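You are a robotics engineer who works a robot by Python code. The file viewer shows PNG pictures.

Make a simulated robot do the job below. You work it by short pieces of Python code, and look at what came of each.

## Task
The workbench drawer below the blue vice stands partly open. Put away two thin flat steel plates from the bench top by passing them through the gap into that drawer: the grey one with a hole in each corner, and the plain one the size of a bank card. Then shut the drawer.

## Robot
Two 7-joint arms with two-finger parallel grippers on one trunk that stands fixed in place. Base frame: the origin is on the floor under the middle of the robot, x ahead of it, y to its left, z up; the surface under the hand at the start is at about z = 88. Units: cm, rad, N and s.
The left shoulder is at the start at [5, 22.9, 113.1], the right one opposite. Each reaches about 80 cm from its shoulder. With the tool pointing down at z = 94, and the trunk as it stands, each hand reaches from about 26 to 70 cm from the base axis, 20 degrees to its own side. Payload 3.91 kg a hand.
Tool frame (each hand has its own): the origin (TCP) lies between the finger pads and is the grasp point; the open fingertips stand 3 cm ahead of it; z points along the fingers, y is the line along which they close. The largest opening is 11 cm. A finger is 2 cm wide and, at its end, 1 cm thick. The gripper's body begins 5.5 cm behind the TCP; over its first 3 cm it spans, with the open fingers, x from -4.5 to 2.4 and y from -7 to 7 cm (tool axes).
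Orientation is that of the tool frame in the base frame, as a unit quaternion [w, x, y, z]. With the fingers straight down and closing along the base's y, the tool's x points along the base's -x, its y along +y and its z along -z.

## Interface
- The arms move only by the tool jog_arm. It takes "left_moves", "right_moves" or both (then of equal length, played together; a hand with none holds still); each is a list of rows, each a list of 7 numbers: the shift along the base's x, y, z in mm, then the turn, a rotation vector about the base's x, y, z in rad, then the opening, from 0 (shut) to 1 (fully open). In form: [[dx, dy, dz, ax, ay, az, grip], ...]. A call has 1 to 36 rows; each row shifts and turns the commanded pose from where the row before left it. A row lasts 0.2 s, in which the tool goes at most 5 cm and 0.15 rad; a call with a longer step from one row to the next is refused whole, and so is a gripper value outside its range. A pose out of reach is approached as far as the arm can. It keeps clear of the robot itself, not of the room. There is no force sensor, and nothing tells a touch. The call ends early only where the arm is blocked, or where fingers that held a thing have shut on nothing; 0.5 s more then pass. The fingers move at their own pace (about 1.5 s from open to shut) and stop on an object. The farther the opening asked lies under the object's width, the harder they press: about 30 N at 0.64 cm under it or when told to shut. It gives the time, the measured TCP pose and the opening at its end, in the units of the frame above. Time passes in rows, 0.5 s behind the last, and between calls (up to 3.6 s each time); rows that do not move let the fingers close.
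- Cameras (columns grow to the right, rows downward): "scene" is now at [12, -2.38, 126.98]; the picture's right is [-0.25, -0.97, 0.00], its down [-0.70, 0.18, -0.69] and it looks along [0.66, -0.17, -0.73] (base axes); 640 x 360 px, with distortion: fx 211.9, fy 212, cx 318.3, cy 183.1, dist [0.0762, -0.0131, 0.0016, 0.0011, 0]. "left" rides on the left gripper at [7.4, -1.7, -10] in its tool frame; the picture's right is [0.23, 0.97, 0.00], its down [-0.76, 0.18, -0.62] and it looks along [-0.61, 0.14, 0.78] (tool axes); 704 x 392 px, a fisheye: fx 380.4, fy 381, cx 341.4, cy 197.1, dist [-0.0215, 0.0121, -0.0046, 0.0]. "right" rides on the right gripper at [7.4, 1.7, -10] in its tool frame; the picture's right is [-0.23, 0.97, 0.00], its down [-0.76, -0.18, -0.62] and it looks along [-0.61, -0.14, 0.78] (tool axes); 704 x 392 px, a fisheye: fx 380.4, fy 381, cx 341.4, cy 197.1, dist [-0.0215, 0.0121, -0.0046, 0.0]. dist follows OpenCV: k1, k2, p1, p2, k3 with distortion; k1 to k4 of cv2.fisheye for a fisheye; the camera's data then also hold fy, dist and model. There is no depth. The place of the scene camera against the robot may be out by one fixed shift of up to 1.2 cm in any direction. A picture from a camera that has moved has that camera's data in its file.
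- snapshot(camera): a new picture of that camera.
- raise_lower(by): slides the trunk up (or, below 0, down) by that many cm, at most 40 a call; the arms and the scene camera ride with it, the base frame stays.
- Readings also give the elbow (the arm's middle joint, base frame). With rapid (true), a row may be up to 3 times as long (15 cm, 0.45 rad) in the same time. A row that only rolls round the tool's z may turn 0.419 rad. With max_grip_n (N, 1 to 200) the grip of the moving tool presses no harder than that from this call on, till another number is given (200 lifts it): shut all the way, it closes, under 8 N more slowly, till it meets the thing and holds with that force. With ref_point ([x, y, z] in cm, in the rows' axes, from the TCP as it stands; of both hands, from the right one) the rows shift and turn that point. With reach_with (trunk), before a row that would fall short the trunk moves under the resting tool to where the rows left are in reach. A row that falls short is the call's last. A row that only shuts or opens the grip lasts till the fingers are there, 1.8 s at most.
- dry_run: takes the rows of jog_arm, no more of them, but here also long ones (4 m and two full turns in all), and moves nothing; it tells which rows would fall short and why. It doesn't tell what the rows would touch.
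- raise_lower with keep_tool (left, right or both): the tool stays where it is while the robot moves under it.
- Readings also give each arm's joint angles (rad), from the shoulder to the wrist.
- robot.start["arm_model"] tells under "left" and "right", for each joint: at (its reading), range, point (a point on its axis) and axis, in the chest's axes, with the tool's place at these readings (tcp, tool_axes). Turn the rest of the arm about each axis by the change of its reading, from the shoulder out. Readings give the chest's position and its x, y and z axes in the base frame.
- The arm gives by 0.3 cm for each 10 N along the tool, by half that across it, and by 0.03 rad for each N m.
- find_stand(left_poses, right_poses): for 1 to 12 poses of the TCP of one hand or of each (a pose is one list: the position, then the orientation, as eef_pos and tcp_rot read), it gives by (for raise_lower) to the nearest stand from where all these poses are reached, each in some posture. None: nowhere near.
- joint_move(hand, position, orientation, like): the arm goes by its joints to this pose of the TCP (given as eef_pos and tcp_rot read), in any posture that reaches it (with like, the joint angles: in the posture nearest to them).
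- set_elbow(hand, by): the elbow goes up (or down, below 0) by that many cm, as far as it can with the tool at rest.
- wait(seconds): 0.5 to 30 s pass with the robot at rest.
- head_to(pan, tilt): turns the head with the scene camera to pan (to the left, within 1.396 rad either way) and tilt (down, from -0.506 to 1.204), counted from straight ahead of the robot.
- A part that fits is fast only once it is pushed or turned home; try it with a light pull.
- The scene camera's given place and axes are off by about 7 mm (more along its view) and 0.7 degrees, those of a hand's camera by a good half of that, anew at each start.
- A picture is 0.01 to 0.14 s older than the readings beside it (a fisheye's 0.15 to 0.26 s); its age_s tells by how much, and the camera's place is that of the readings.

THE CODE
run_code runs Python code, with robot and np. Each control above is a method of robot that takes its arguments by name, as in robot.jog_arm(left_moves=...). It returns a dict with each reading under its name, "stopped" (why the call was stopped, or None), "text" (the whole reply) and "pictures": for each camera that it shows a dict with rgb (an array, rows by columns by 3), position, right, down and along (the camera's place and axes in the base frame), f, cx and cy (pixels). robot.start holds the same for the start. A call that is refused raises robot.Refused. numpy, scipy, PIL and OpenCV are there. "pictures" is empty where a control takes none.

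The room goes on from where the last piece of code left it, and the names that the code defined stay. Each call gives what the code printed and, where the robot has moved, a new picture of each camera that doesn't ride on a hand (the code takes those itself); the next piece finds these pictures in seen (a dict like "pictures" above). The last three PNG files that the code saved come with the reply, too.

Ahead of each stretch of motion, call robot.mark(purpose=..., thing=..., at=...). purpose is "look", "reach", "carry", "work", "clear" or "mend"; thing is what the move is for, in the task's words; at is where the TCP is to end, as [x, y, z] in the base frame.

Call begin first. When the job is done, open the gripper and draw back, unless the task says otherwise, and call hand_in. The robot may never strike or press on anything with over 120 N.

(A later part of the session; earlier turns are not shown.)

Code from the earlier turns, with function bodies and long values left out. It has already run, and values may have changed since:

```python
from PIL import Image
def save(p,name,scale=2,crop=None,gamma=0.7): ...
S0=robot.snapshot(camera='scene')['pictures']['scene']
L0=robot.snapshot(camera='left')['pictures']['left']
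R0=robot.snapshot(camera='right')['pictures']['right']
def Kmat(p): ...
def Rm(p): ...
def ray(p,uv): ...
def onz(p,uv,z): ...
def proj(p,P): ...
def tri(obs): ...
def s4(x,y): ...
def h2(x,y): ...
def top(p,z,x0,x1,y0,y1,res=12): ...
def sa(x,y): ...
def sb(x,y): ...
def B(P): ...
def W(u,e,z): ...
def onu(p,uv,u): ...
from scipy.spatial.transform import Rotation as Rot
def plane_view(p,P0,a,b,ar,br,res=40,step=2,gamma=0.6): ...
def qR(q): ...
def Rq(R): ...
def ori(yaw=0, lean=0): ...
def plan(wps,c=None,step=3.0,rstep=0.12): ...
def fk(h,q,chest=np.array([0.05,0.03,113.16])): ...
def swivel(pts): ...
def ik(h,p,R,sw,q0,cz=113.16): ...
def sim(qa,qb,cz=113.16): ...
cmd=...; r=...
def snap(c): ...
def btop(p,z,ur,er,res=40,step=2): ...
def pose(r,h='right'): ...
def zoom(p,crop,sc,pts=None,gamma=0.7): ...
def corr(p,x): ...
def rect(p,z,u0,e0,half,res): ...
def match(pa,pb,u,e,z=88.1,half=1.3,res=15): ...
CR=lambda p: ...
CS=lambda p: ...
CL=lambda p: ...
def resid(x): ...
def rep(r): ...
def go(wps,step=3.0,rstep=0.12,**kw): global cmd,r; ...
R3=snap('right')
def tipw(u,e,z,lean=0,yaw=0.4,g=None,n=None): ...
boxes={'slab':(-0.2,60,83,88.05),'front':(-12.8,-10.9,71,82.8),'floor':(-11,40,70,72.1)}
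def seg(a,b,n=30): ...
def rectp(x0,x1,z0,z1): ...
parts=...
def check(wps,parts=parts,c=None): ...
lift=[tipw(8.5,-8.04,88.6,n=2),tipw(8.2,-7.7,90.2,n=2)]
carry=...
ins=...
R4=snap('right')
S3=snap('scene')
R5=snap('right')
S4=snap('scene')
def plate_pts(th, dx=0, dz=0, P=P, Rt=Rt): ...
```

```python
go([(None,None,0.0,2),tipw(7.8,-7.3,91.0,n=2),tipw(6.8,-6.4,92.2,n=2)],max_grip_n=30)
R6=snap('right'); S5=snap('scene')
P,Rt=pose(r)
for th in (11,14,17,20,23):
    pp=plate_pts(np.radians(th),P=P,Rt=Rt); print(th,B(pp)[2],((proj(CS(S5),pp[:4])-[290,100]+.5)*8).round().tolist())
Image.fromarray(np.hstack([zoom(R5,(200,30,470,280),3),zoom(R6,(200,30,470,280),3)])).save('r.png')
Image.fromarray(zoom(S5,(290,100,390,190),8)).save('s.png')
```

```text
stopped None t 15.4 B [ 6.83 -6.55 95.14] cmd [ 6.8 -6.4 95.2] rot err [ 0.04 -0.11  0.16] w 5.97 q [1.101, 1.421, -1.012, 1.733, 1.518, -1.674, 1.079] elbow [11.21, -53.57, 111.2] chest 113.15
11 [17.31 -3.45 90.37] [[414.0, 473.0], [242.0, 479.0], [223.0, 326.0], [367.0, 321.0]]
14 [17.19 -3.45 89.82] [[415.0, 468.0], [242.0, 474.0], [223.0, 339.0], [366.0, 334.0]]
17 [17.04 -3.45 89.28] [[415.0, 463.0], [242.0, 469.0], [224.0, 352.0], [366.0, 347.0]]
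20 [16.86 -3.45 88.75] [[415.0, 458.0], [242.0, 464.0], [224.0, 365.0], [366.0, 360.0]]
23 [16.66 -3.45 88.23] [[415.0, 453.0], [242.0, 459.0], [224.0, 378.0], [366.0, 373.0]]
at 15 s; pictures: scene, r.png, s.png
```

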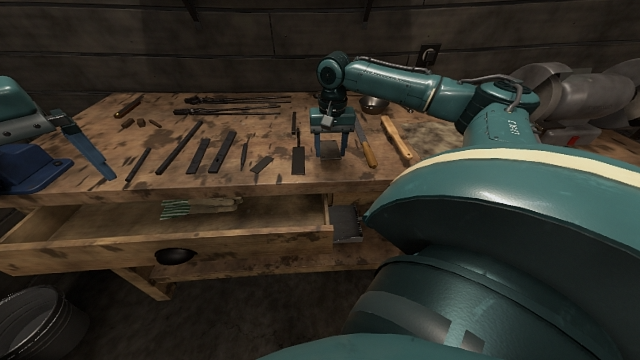

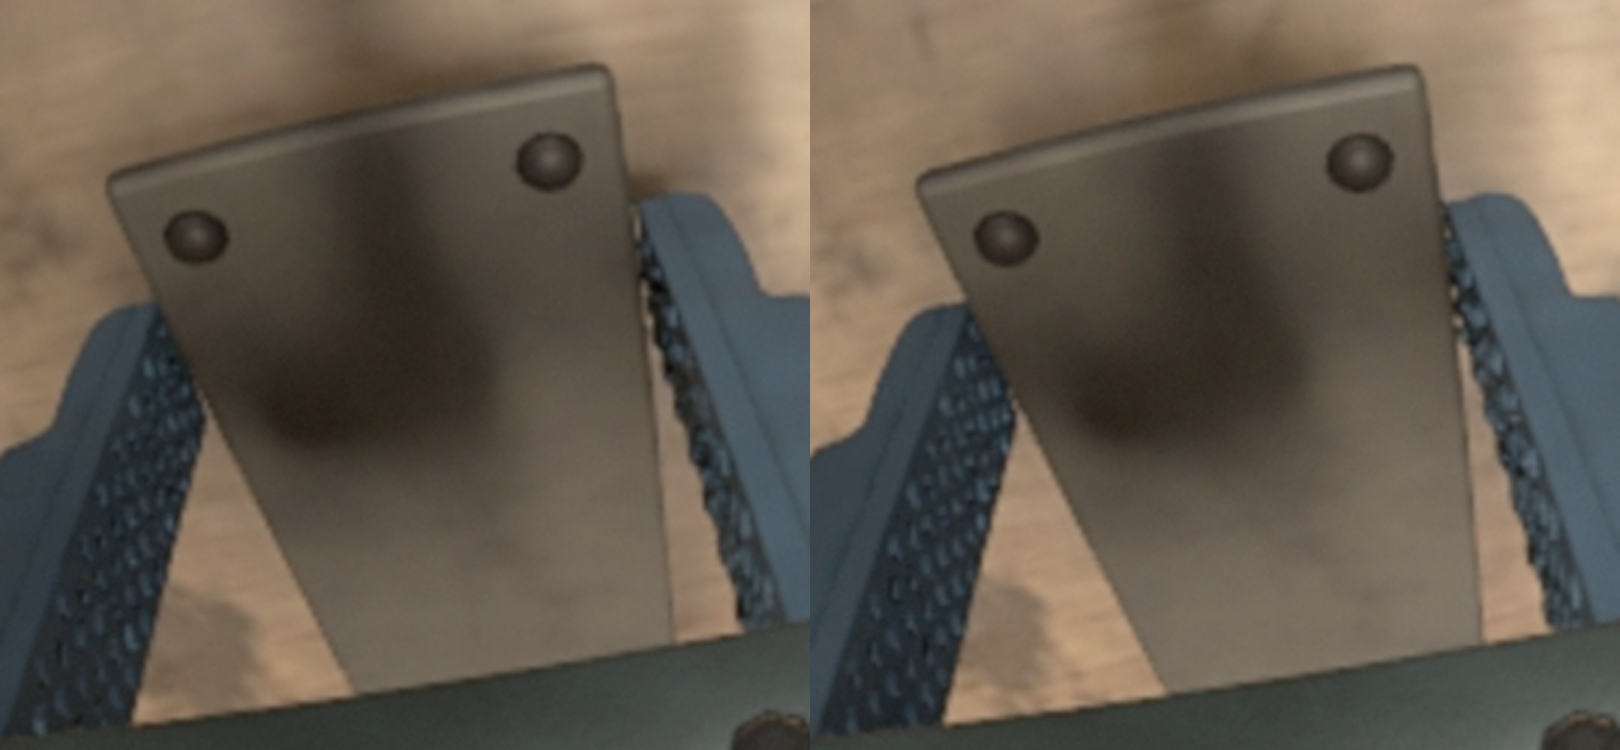

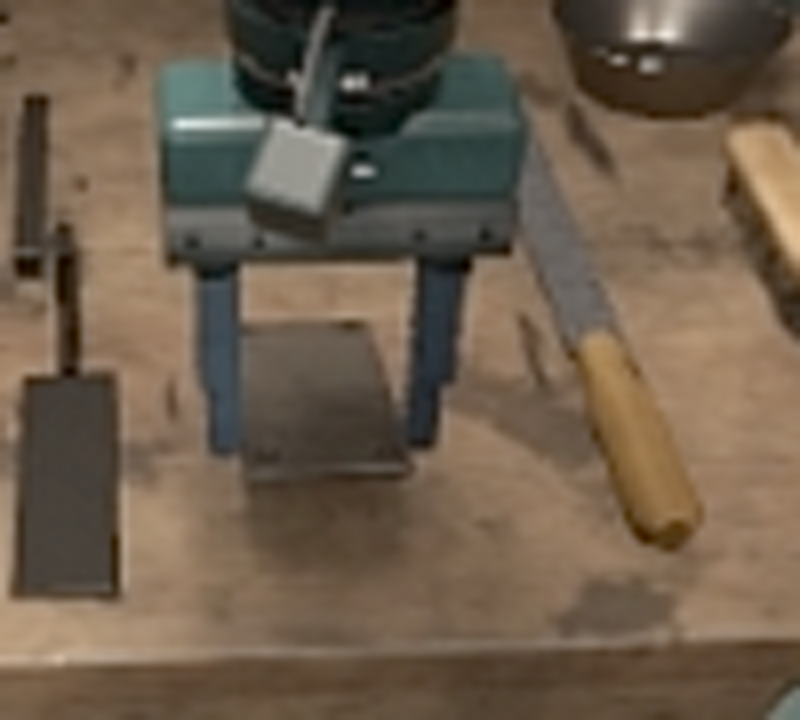

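```python
th=np.radians(11.5)
parts['plate']=seg([3.4*np.cos(th),0,3-3.4*np.sin(th)],[-10.7*np.cos(th),0,3+10.7*np.sin(th)],60)
carry=[tipw(5.8,-5.3,92.4,n=1),tipw(-1.5,2.5,92.5,n=5),tipw(-6,5,92.4,n=3),tipw(-10.6,5.5,92.0,1,n=3),tipw(-12,5.5,90.6,4,n=2)]
ins=[tipw(-11.7,5.5,86.6,9,n=3),tipw(-11.0,5.5,85,9,n=1),tipw(-8.4,5.5,83.8,7,n=2),tipw(-6.6,5.5,82.8,3,n=2),tipw(-6.3,5.5,81.2,0,n=1),tipw(-6.3,5.5,75.2,0,n=4)]
check(carry+ins)
go(carry)
R7=snap('right'); S6=snap('scene')
save(R7,'r.png',2)
Image.fromarray(zoom(S6,(220,120,370,270),6)).save('s.png')
```

```text
[ 5.8 -5.3 95.4] 1 {'plate-slab': 2.02}
[-1.5  2.5 95.5] 5 {}
[-6.   5.  95.4] 3 {}
[-10.55   5.5   95.  ] 3 {'plate-slab': 1.63}
[-11.79   5.5   93.59] 2 {'plate-slab': 0.98}
[-11.23   5.5   89.56] 3 {'plate-slab': 1.47}
[-10.53   5.5   87.96] 1 {'plate-slab': 1.41, 'plate-front': 2.03, 'finger-front': 2.16}
[-8.03  5.5  86.78] 2 {'plate-slab': 1.84, 'plate-front': 1.74, 'finger-front': 1.66}
[-6.44  5.5  85.8 ] 2 {'plate-slab': 1.78, 'plate-front': 1.28, 'finger-front': 1.88}
[-6.3  5.5 84.2] 1 {'plate-slab': 1.8, 'plate-front': 1.12}
[-6.3  5.5 78.2] 4 {'plate-front': 1.27, 'body-slab': 1.6, 'plate-floor': 0.97}
stopped None t 18.6 B [-11.85   5.48  93.61] cmd [-11.79   5.5   93.59] rot err [0.06 0.26 0.11] w 5.97 q [1.091, 1.098, -1.038, 2.176, 1.52, -1.752, 1.812] elbow [19.33, -49.55, 106.71] chest 113.28
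at 19 s; pictures: scene, r.png, s.png
```

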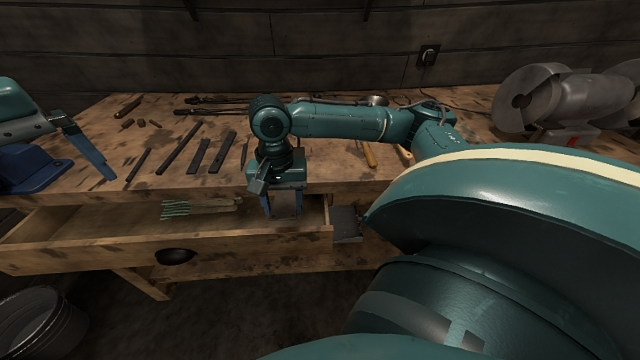

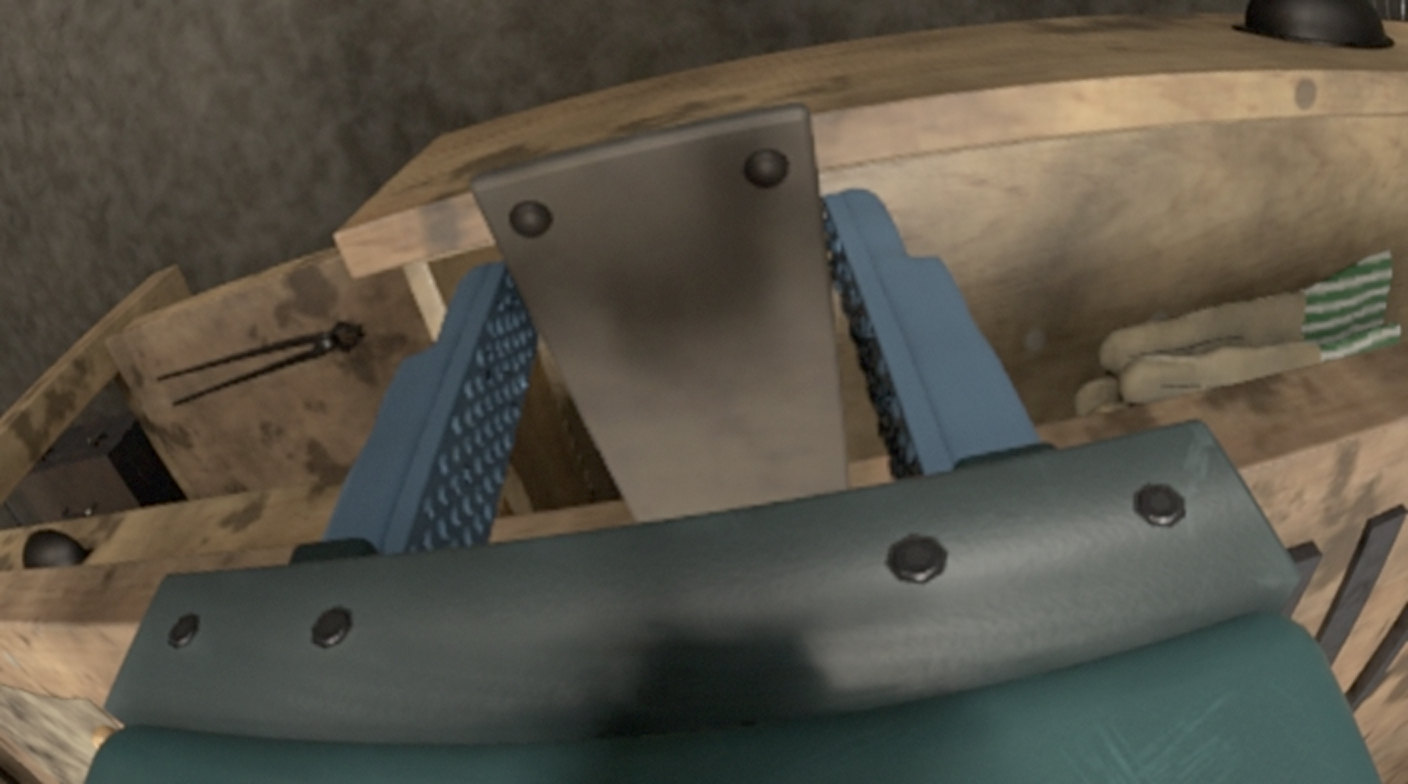

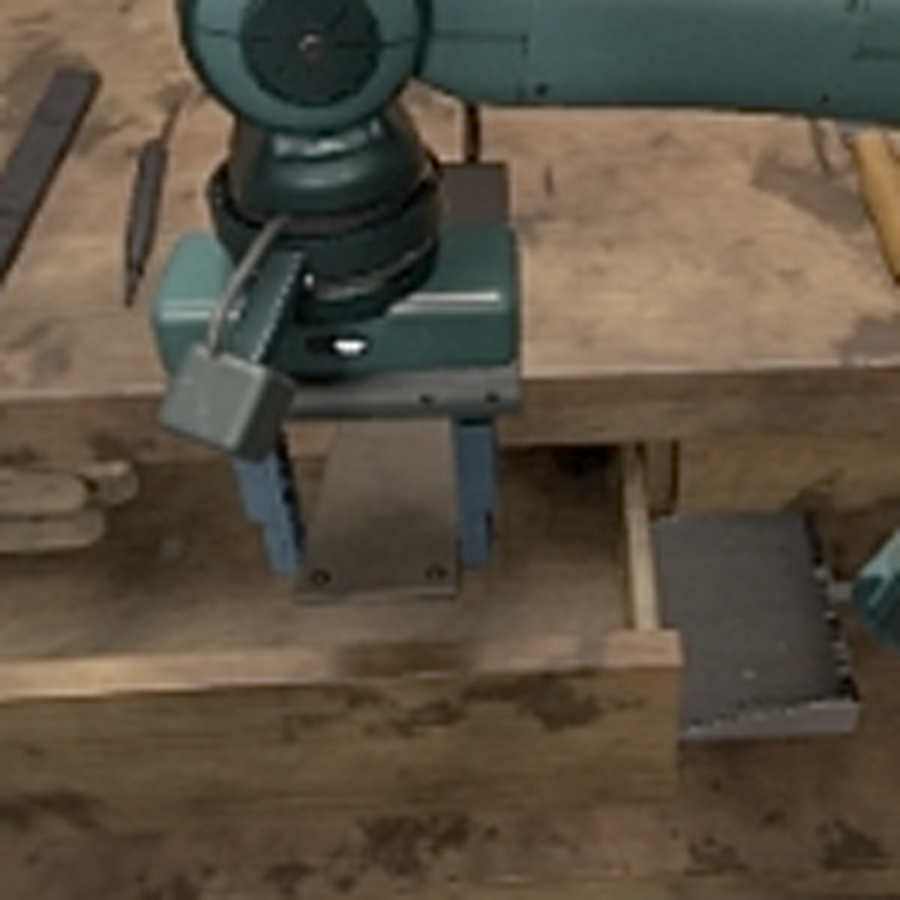

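```python
R7=snap('right')
def r8(x,y): return np.array([(x+.5)/8-.5+440,(y+.5)/8-.5+15])
Image.fromarray(np.hstack([zoom(R7,(150,50,250,180),7),zoom(R7,(490,110,590,240),7)])).save('r.png')
for n,o in [('front inner top R',[(CR(R7),h2(352,278)),(CR(R0),r8(868,395))]),('front outer top R',[(CR(R7),h2(333,237)),(CR(R0),r8(940,305))]),('front outer bottom R',[(CR(R7),h2(441,135)),(CR(R0),r8(615,98))]),
  ('spot floor',[(CR(R7),h2(1035,340)),(CL(L0),h2(279,89))]),('spot floor',[(CR(R7),h2(1035,340)),(CS(S0),s4(716,667)),(CL(L0),h2(279,89))]),('knot',[(CR(R7),h2(1305,94)),(CL(L0),h2(461,74))]),('cuff',[(CR(R7),h2(1391,252)),(CL(L0),h2(521,341))])]:
    Xp,res=tri(o); print(n,B(Xp),res)
print(B(onz(CR(R7),[h2(500,515),h2(860,460),h2(1100,414)],83)))
print(B(onz(CR(R7),[h2(352,278),h2(830,168),h2(1100,128)],82.7)))
```

```text
front inner top R [[-10.92  -6.23  82.4 ]] [array([-1.1, -1.6]), array([-0.4,  1.1])]
front outer top R [[-12.59  -6.31  82.42]] [array([-1.7, -2.4]), array([-0.7,  1.6])]
front outer bottom R [[-12.67  -6.12  70.35]] [array([-0.9, -1.3]), array([-0.4,  1. ])]
spot floor [[ 3.42 20.95 72.2 ]] [array([0.1, 1.1]), array([ 0.7, -0.5])]
spot floor [[ 3.46 20.98 72.02]] [array([-0.3,  0.5]), array([ 0.2, -0.3]), array([ 1.1, -0.5])]
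knot [[-12.1   27.71  83.03]] [array([0.3, 1.1]), array([ 0.6, -0.5])]
cuff [[ 0.96 47.55 72.98]] [array([0.1, 0.8]), array([ 0.5, -0.4])]
[[-0.09 -4.33 83.  ]
 [-0.09  9.65 83.  ]
 [-0.12 19.36 83.  ]]
[[-10.89  -6.01  82.7 ]
 [-11.05   9.83  82.7 ]
 [-11.25  18.8   82.7 ]]
at 19 s; pictures: r.png
```

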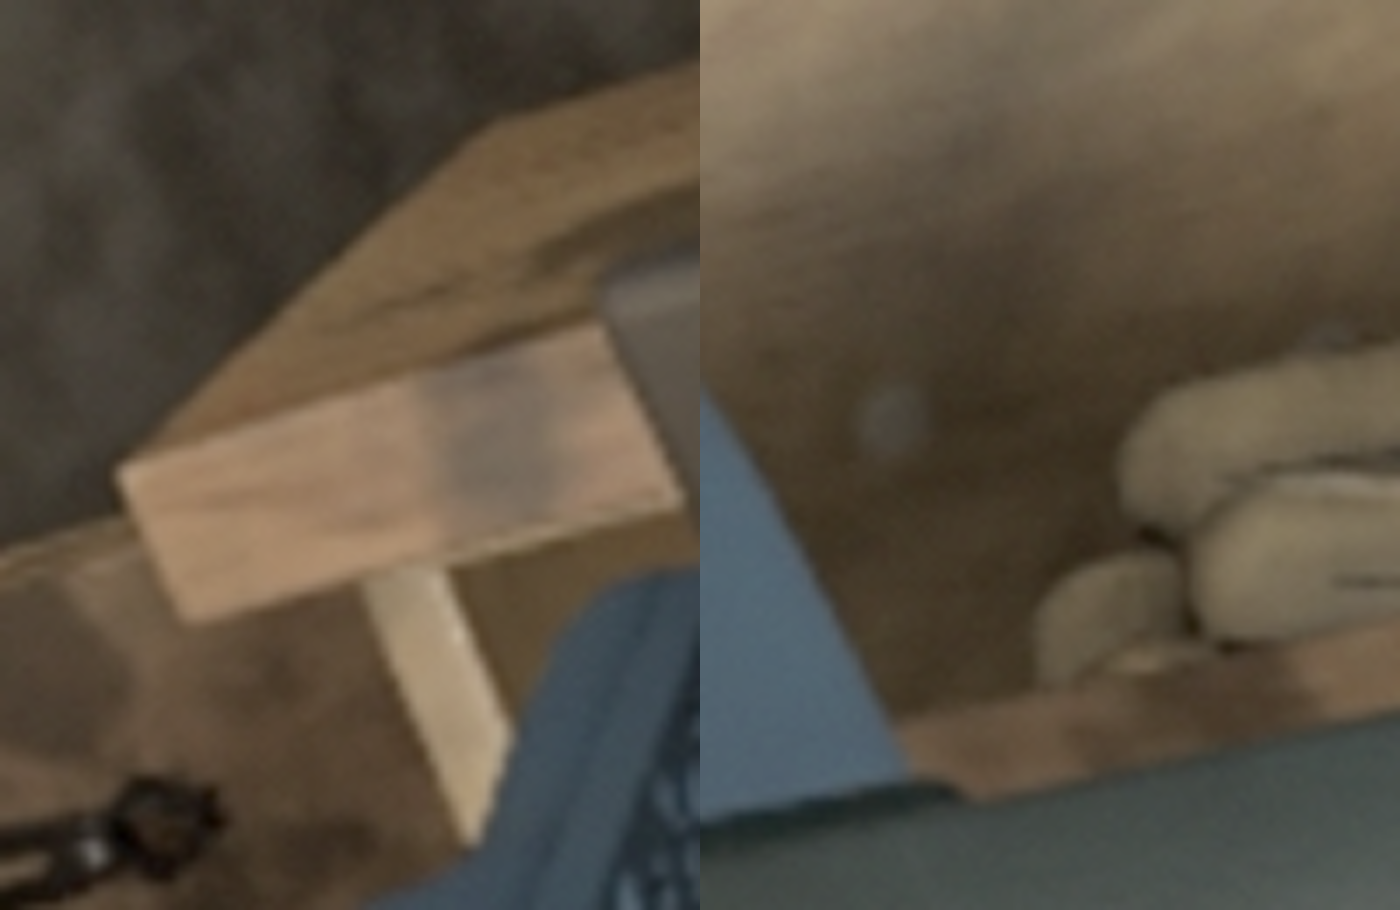

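```python
go(ins+[tipw(-6.3,5.5,72.7,0,n=4)])
R8=snap('right'); S7=snap('scene')
save(R8,'r.png',2,gamma=0.6)
Image.fromarray(zoom(S7,(220,120,370,270),6)).save('s.png')
```

```text
stopped None t 22.3 B [-6.36  5.51 75.8 ] cmd [-6.3  5.5 75.7] rot err [ 0.1  -0.83  0.01] w 5.99 q [0.817, 1.038, -1.234, 1.868, 1.11, -1.367, 1.599] elbow [17.97, -48.53, 101.75] chest 113.23
at 22 s; pictures: scene, r.png, s.png
```

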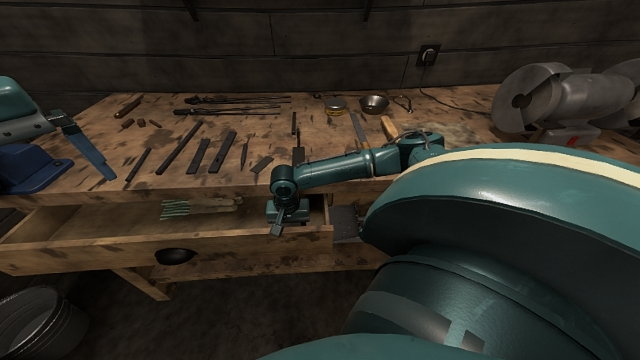

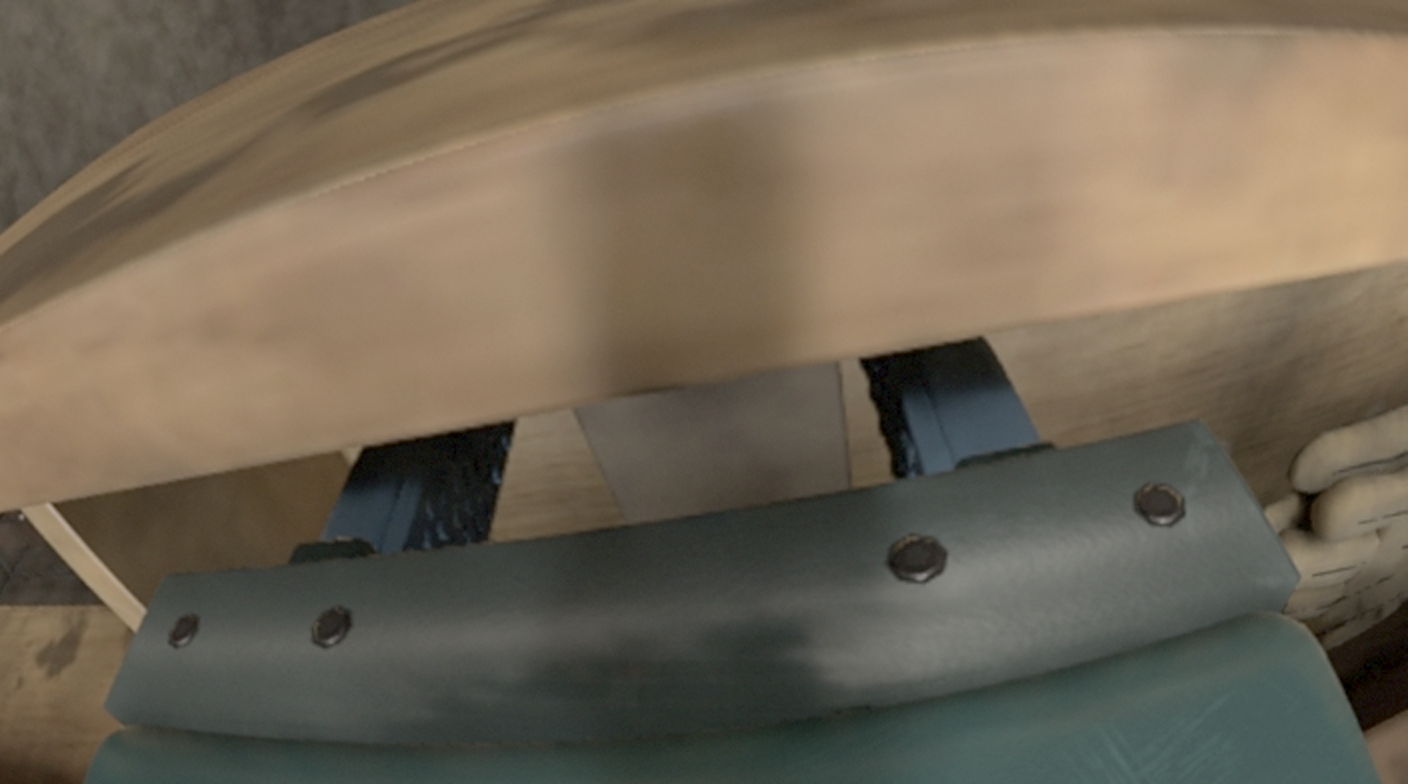

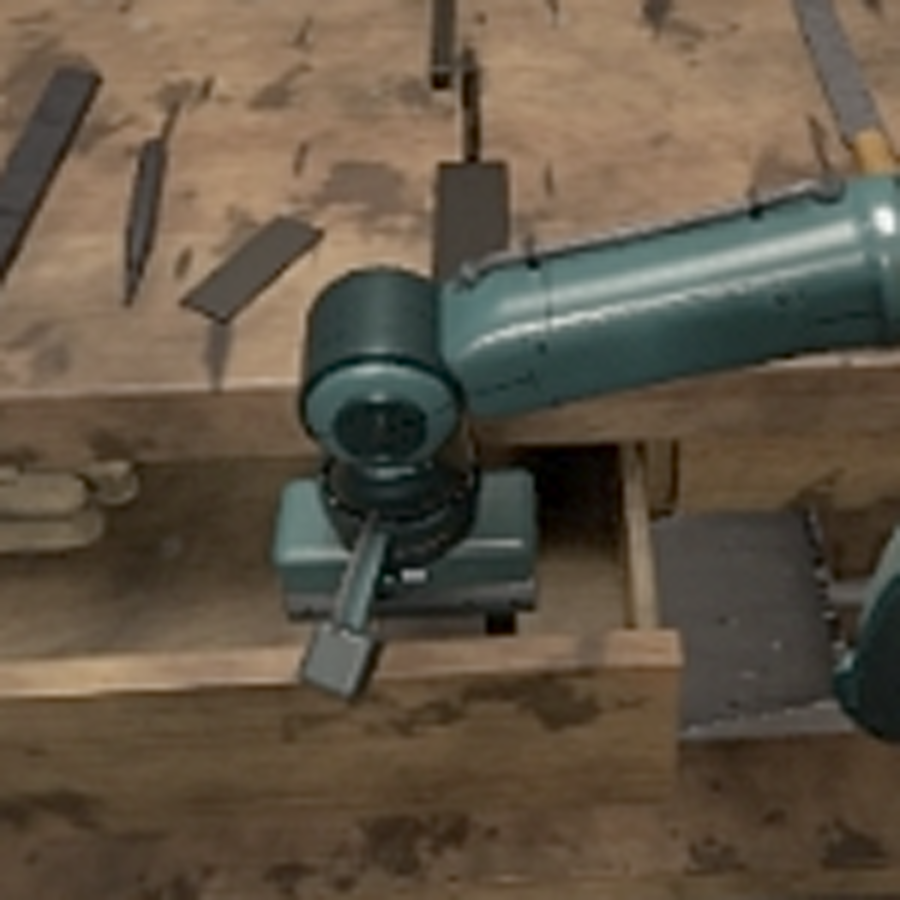

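```python
go([tipw(-6.3,5.5,72.3,0,n=1)])
robot.mark(purpose='clear',thing='grey steel plate with a hole in each corner',at=[float(v) for v in W(-6.3,5.5,89)])
go([(None,None,0.66,1),tipw(-6.3,5.5,74,0,n=1),tipw(-6.3,5.5,86,0,n=4)])
R9=snap('right')
robot.mark(purpose='reach',thing='plain steel plate the size of a bank card',at=[float(v) for v in W(8.2,14.06,91)])
go([tipw(-5.4,6.3,89.5,0,-3,g=0.4,n=1),tipw(-3.2,8,92,0,-9,n=1),tipw(0,10,93.2,0,-15.5,n=1),tipw(6.8,13.9,92.5,0,-29.6,n=3)])
R10=snap('right'); S8=snap('scene')
save(R9,'r0.png',2,gamma=0.6); save(R10,'r.png',2)
Image.fromarray(zoom(S8,(200,90,370,270),5)).save('s.png')
```

```text
stopped None t 22.8 B [-6.33  5.5  75.54] cmd [-6.3  5.5 75.3] rot err [ 0.06 -0.72  0.27] w 5.98 q [0.81, 1.033, -1.236, 1.857, 1.105, -1.36, 1.593] elbow [18.42, -48.52, 101.65] chest 113.23
stopped None t 24.7 B [-6.2   5.33 89.  ] cmd [-6.3  5.5 89. ] rot err [ 0.26 -0.02  0.27] w 7.28 q [1.004, 1.117, -1.072, 2.032, 1.346, -1.655, 1.628] elbow [18.36, -50.05, 105.58] chest 113.23
stopped None t 26.5 B [ 6.79 13.82 95.56] cmd [ 6.8 13.9 95.5] rot err [-0.23 -0.03  0.14] w 4.36 q [1.3, 0.778, -1.065, 1.314, 1.295, -1.822, 1.763] elbow [27.79, -43.42, 107.85] chest 113.08
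at 26 s; pictures: scene, r0.png, r.png, s.png
```

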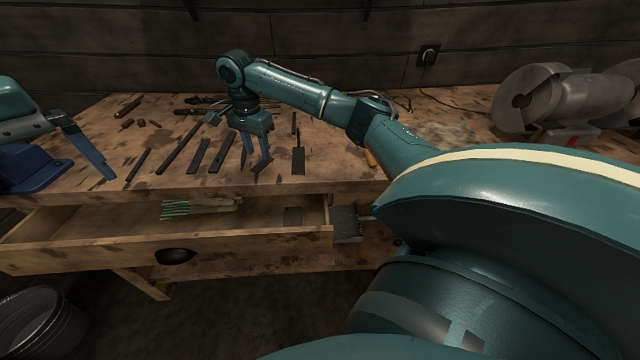

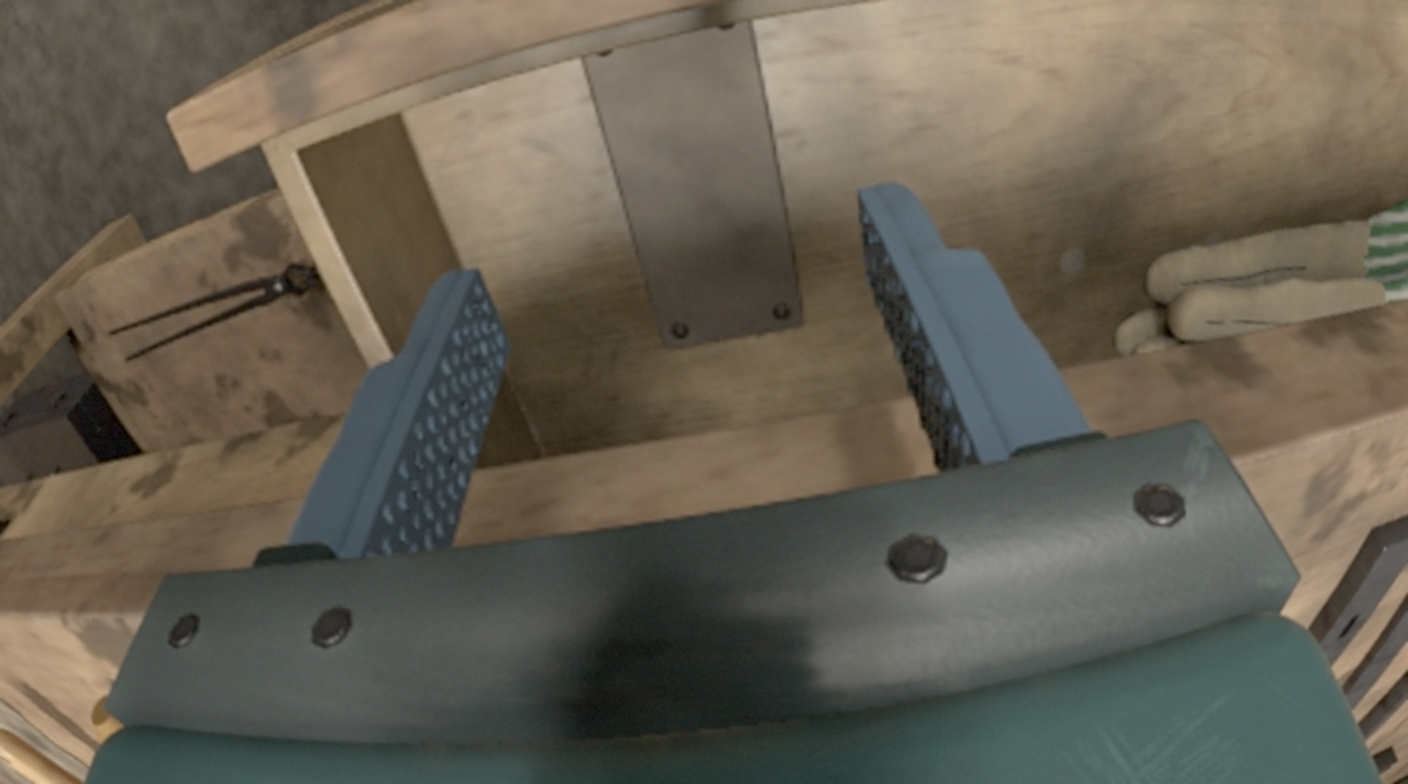

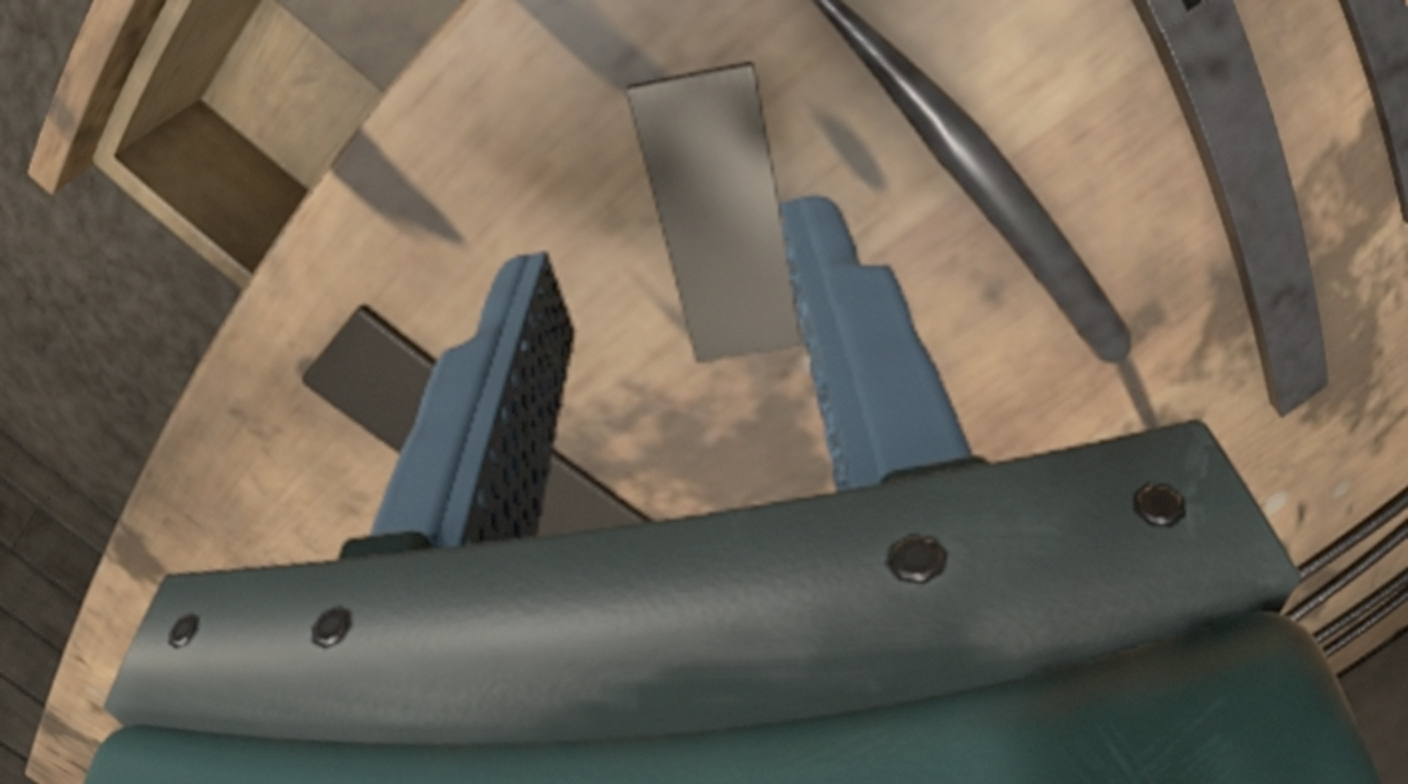

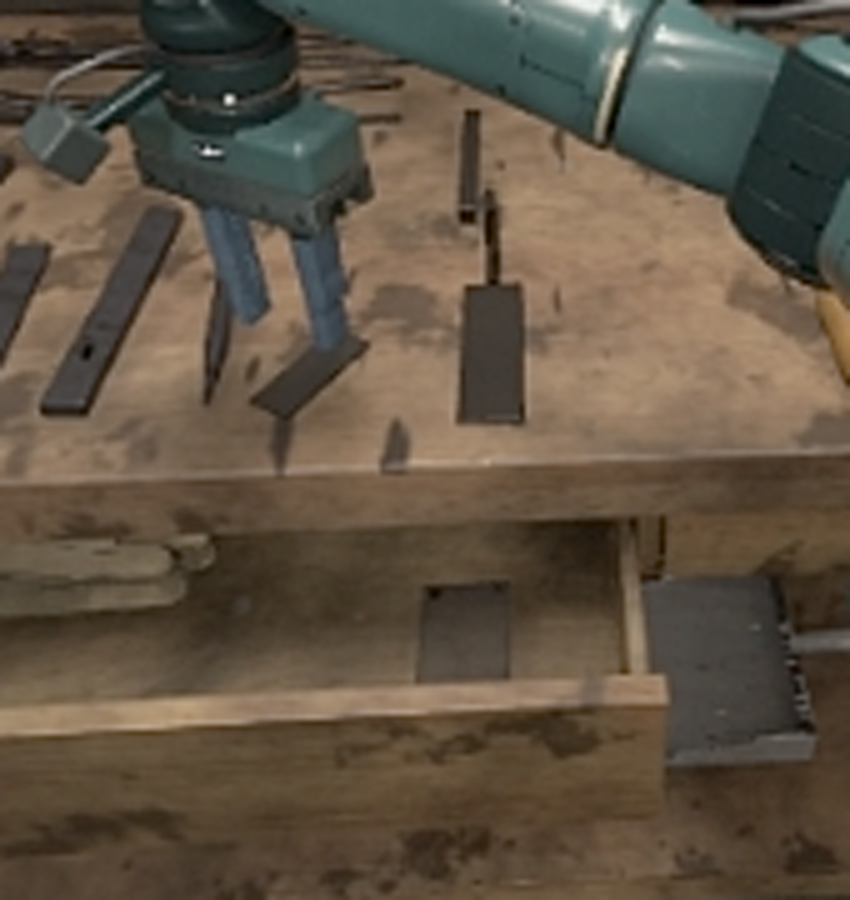

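```python
R10=snap('right')
print('grey',B(onz(CR(R9),[h2(582,59),h2(751,21),h2(803,324),h2(666,349),h2(680,330),h2(781,312),h2(604,49)],72.6)))
Xp,res=tri([(CR(R9),h2(297,151)),(CR(R10),h2(115,157))]); print('inner corner top',B(Xp),res)
print('floor corner',B(onz(CR(R10),[h2(202,100)],72.3)))
cc=B(onz(CR(R10),[h2(627,89),h2(753,64),h2(696,362),h2(778,200),h2(798,345)],88.3)); print(cc)
d=cc[2]-cc[0]; print(np.degrees(np.arctan2(d[1],d[0])),np.linalg.norm(d)); d2=cc[3]-cc[1]; print(np.degrees(np.arctan2(d2[1],d2[0])),np.linalg.norm(cc[1]-cc[0]))
g=(cc[0]+cc[1])/2+d/np.linalg.norm(d)*3.0; print(g)
Image.fromarray(btop(CR(R10),88.3,(2,15),(8,20),res=60,step=1)).save('t.png')
```

```text
grey [[-8.23  2.56 72.6 ]
 [-8.36  8.56 72.6 ]
 [ 4.46  8.65 72.6 ]
 [ 4.55  2.75 72.6 ]
 [ 3.72  3.54 72.6 ]
 [ 3.69  7.81 72.6 ]
 [-8.4   3.4  72.6 ]]
inner corner top [[-9.54 -4.97 79.46]] [array([ 2.1, -2.1]), array([-0.7,  1.9])]
floor corner [[-9.31 -4.33 72.3 ]]
[[ 4.09 14.67 88.3 ]
 [ 5.55 17.24 88.3 ]
 [11.03 10.67 88.3 ]
 [ 8.65 15.48 88.3 ]
 [12.48 13.19 88.3 ]]
-29.92474136079406 8.0072542475679
-29.631022898777037 2.9592543431734035
[ 7.42 14.46 88.3 ]
at 26 s; pictures: t.png
```

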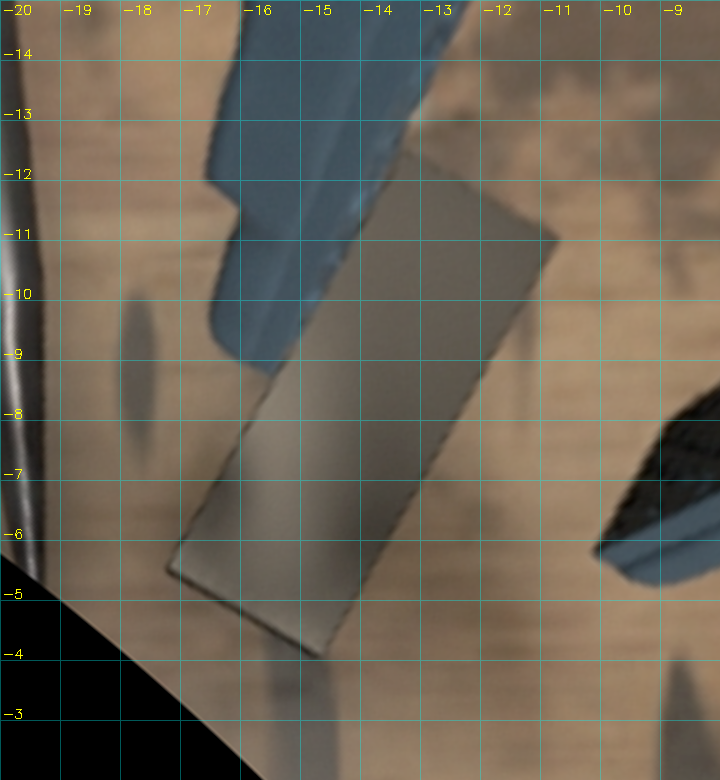

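```python
robot.mark(purpose='reach',thing='plain steel plate the size of a bank card',at=[float(v) for v in W(7.25,14.56,91)])
go([tipw(7.25,14.56,89.3,0,-29.8,n=2),tipw(7.25,14.56,87.85,0,-29.8,n=3)])
if B(pose(r)[0])[0][2]>90.93:
    go([(None,None,0.0,1)],max_grip_n=25)
R11=snap('right'); save(R11,'r.png',2)
```

```text
stopped None t 28.0 B [ 7.31 14.46 90.96] cmd [ 7.25 14.56 90.85] rot err [ 0.11  0.02 -0.14] w 4.36 q [1.223, 0.752, -1.077, 1.262, 1.253, -1.726, 1.742] elbow [27.88, -42.75, 105.95] chest 113.08
stopped None t 28.8 B [ 7.29 14.45 90.96] cmd [ 7.25 14.56 90.85] rot err [ 0.02 -0.11 -0.14] w 2.93 q [1.225, 0.752, -1.077, 1.265, 1.253, -1.728, 1.744] elbow [27.88, -42.75, 105.95] chest 113.08
at 29 s; pictures: scene, r.png
```

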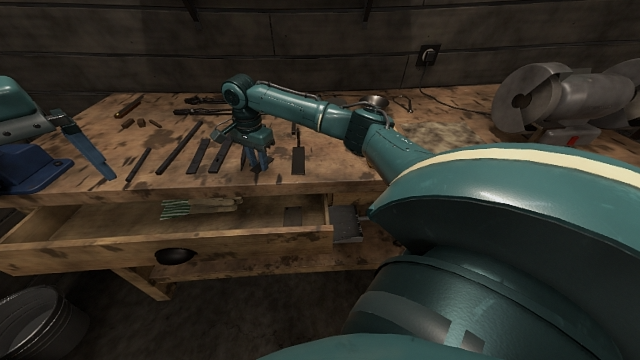

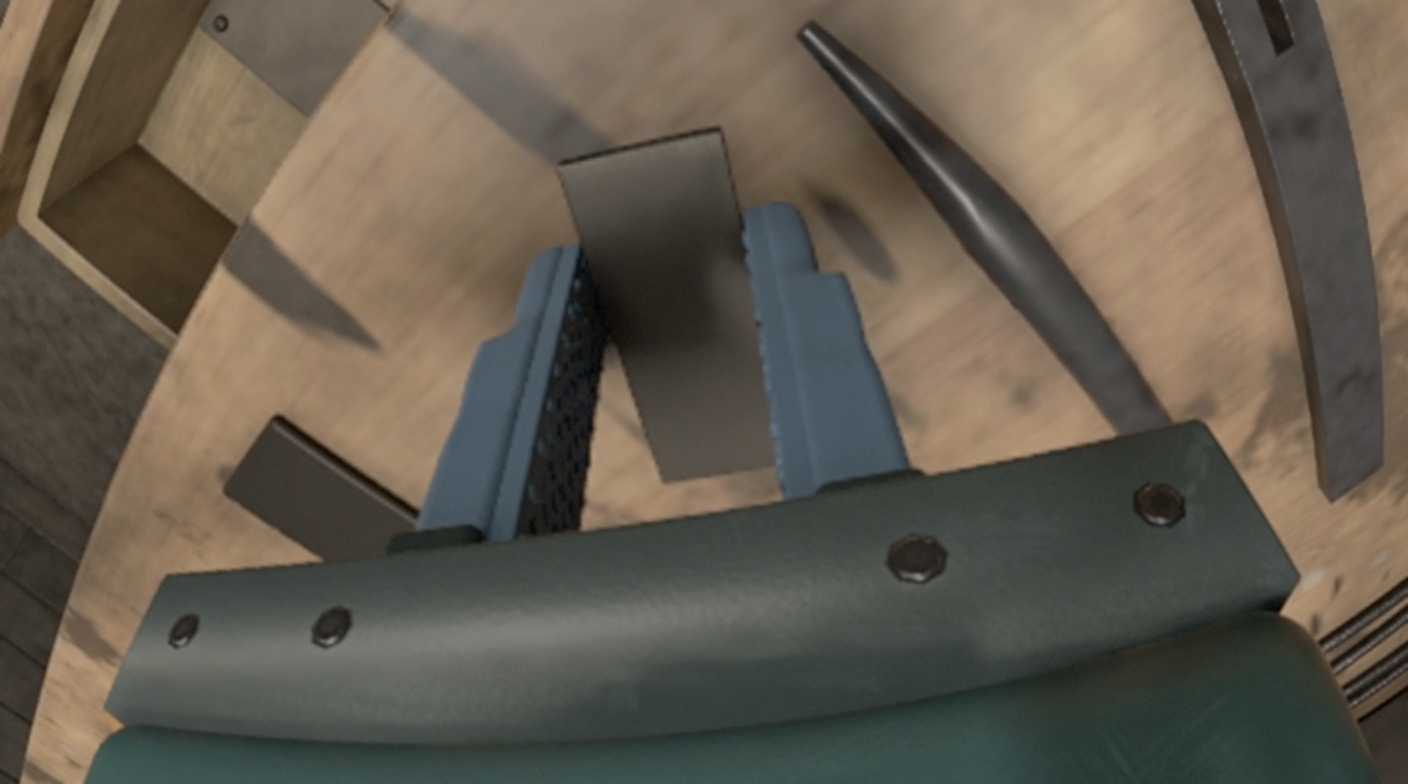

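```python
boxes['inner']=(-11,-9.6,71,79.6); boxes['slab']=(-0.3,60,83,88.0)
parts['plate']=seg([2.85,0,3],[-5.15,0,3],40)
carry=[tipw(7.25,14.56,88.8,0,-29.8,n=1),tipw(6.8,14.56,90.4,0,-28,n=1),tipw(5,14.5,91.2,0,-23,n=1),tipw(-4.6,14.5,91.2,0,-3,n=4),tipw(-6.6,14.5,90.4,0,0.4,n=1),tipw(-7.1,14.5,88.8,0,0.4,n=1)]
ins=[tipw(-7.0,14.5,83,0,n=2),tipw(-5.9,14.5,80.6,0,n=1),tipw(-5.9,14.5,73.6,0,n=3),tipw(-5.9,14.5,72.4,0,n=2)]
check(carry+ins)
robot.mark(purpose='carry',thing='plain steel plate the size of a bank card',at=[float(v) for v in W(-5.9,14.5,75.4)])
go(carry)
R12=snap('right'); save(R12,'r.png',2)
```

```text
[ 7.25 14.56 91.8 ] 1 {'plate-slab': 0.0, 'finger-slab': 0.0}
[ 6.8  14.56 93.4 ] 1 {'plate-slab': 0.8, 'finger-slab': 0.8}
[ 5.  14.5 94.2] 1 {}
[-4.6 14.5 94.2] 4 {}
[-6.6 14.5 93.4] 1 {}
[-7.1 14.5 91.8] 1 {'plate-slab': 1.83}
[-7.  14.5 86. ] 2 {'plate-slab': 1.55, 'plate-front': 1.07}
[-5.9 14.5 83.6] 1 {'plate-slab': 1.41, 'plate-front': 1.07, 'plate-inner': 1.31, 'body-slab': 1.56}
[-5.9 14.5 76.6] 3 {'plate-front': 2.15, 'plate-inner': 0.85, 'body-slab': 1.1, 'wrist-slab': 2.1, 'plate-floor': 1.5, 'finger-floor': 1.5, 'bar-inner': 1.98}
[-5.9 14.5 75.4] 2 {'plate-front': 2.15, 'plate-floor': 0.3, 'plate-inner': 0.85, 'finger-floor': 0.3, 'bar-inner': 1.33, 'body-slab': 1.1, 'wrist-slab': 2.1, 'body-inner': 1.84, 'cam-front': 1.8}
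stopped None t 31.0 B [-7.02 14.57 91.9 ] cmd [-7.1 14.5 91.8] rot err [-0.11 -0.04  0.27] w 2.93 q [1.162, 0.808, -1.107, 1.815, 1.333, -1.792, 1.702] elbow [25.94, -44.15, 104.93] chest 113.07
at 31 s; pictures: scene, r.png
```

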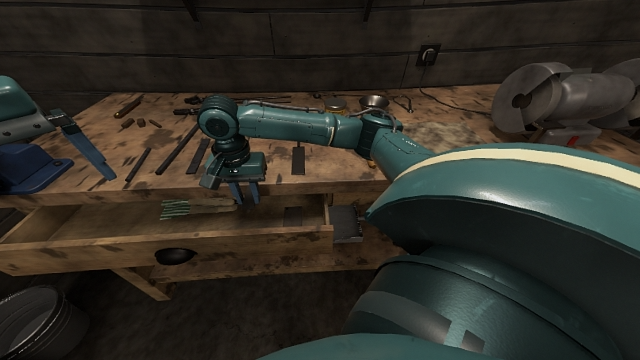

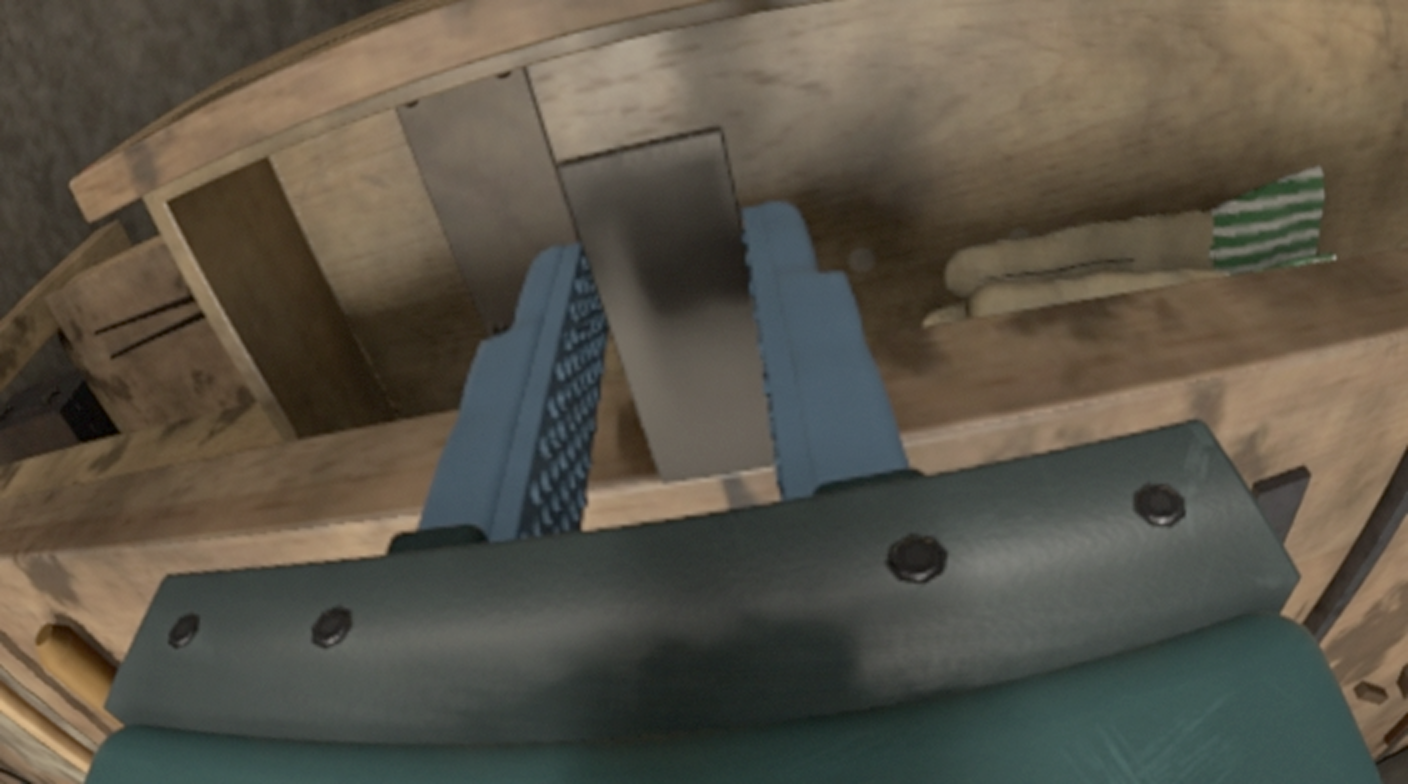

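```python
go(ins)
if r['stopped'] is None and B(pose(r)[0])[0][2]<75.9:
    robot.mark(purpose='clear',thing='plain steel plate the size of a bank card',at=[float(v) for v in W(-6.3,14.5,86.5)])
    go([(None,None,0.39,1),tipw(-6.0,14.5,74,0,n=1),tipw(-6.3,14.5,83.5,0,n=3)])
R13=snap('right'); save(R13,'r.png',2,gamma=0.6)
S9=snap('scene'); Image.fromarray(zoom(S9,(130,120,390,280),5)).save('s.png')
```

```text
stopped None t 33.0 B [-5.76 14.42 75.54] cmd [-5.9 14.5 75.4] rot err [-0.06 -0.15  0.16] w 2.93 q [0.918, 0.756, -1.241, 1.597, 1.101, -1.449, 1.58] elbow [24.29, -42.89, 99.04] chest 113.07
stopped None t 34.7 B [-6.3  14.   86.76] cmd [-6.3 14.5 86.5] rot err [-0.02 -0.26  0.16] w 4.3 q [1.086, 0.826, -1.164, 1.782, 1.26, -1.674, 1.66] elbow [25.06, -44.45, 103.13] chest 113.05
at 35 s; pictures: scene, r.png, s.png
```

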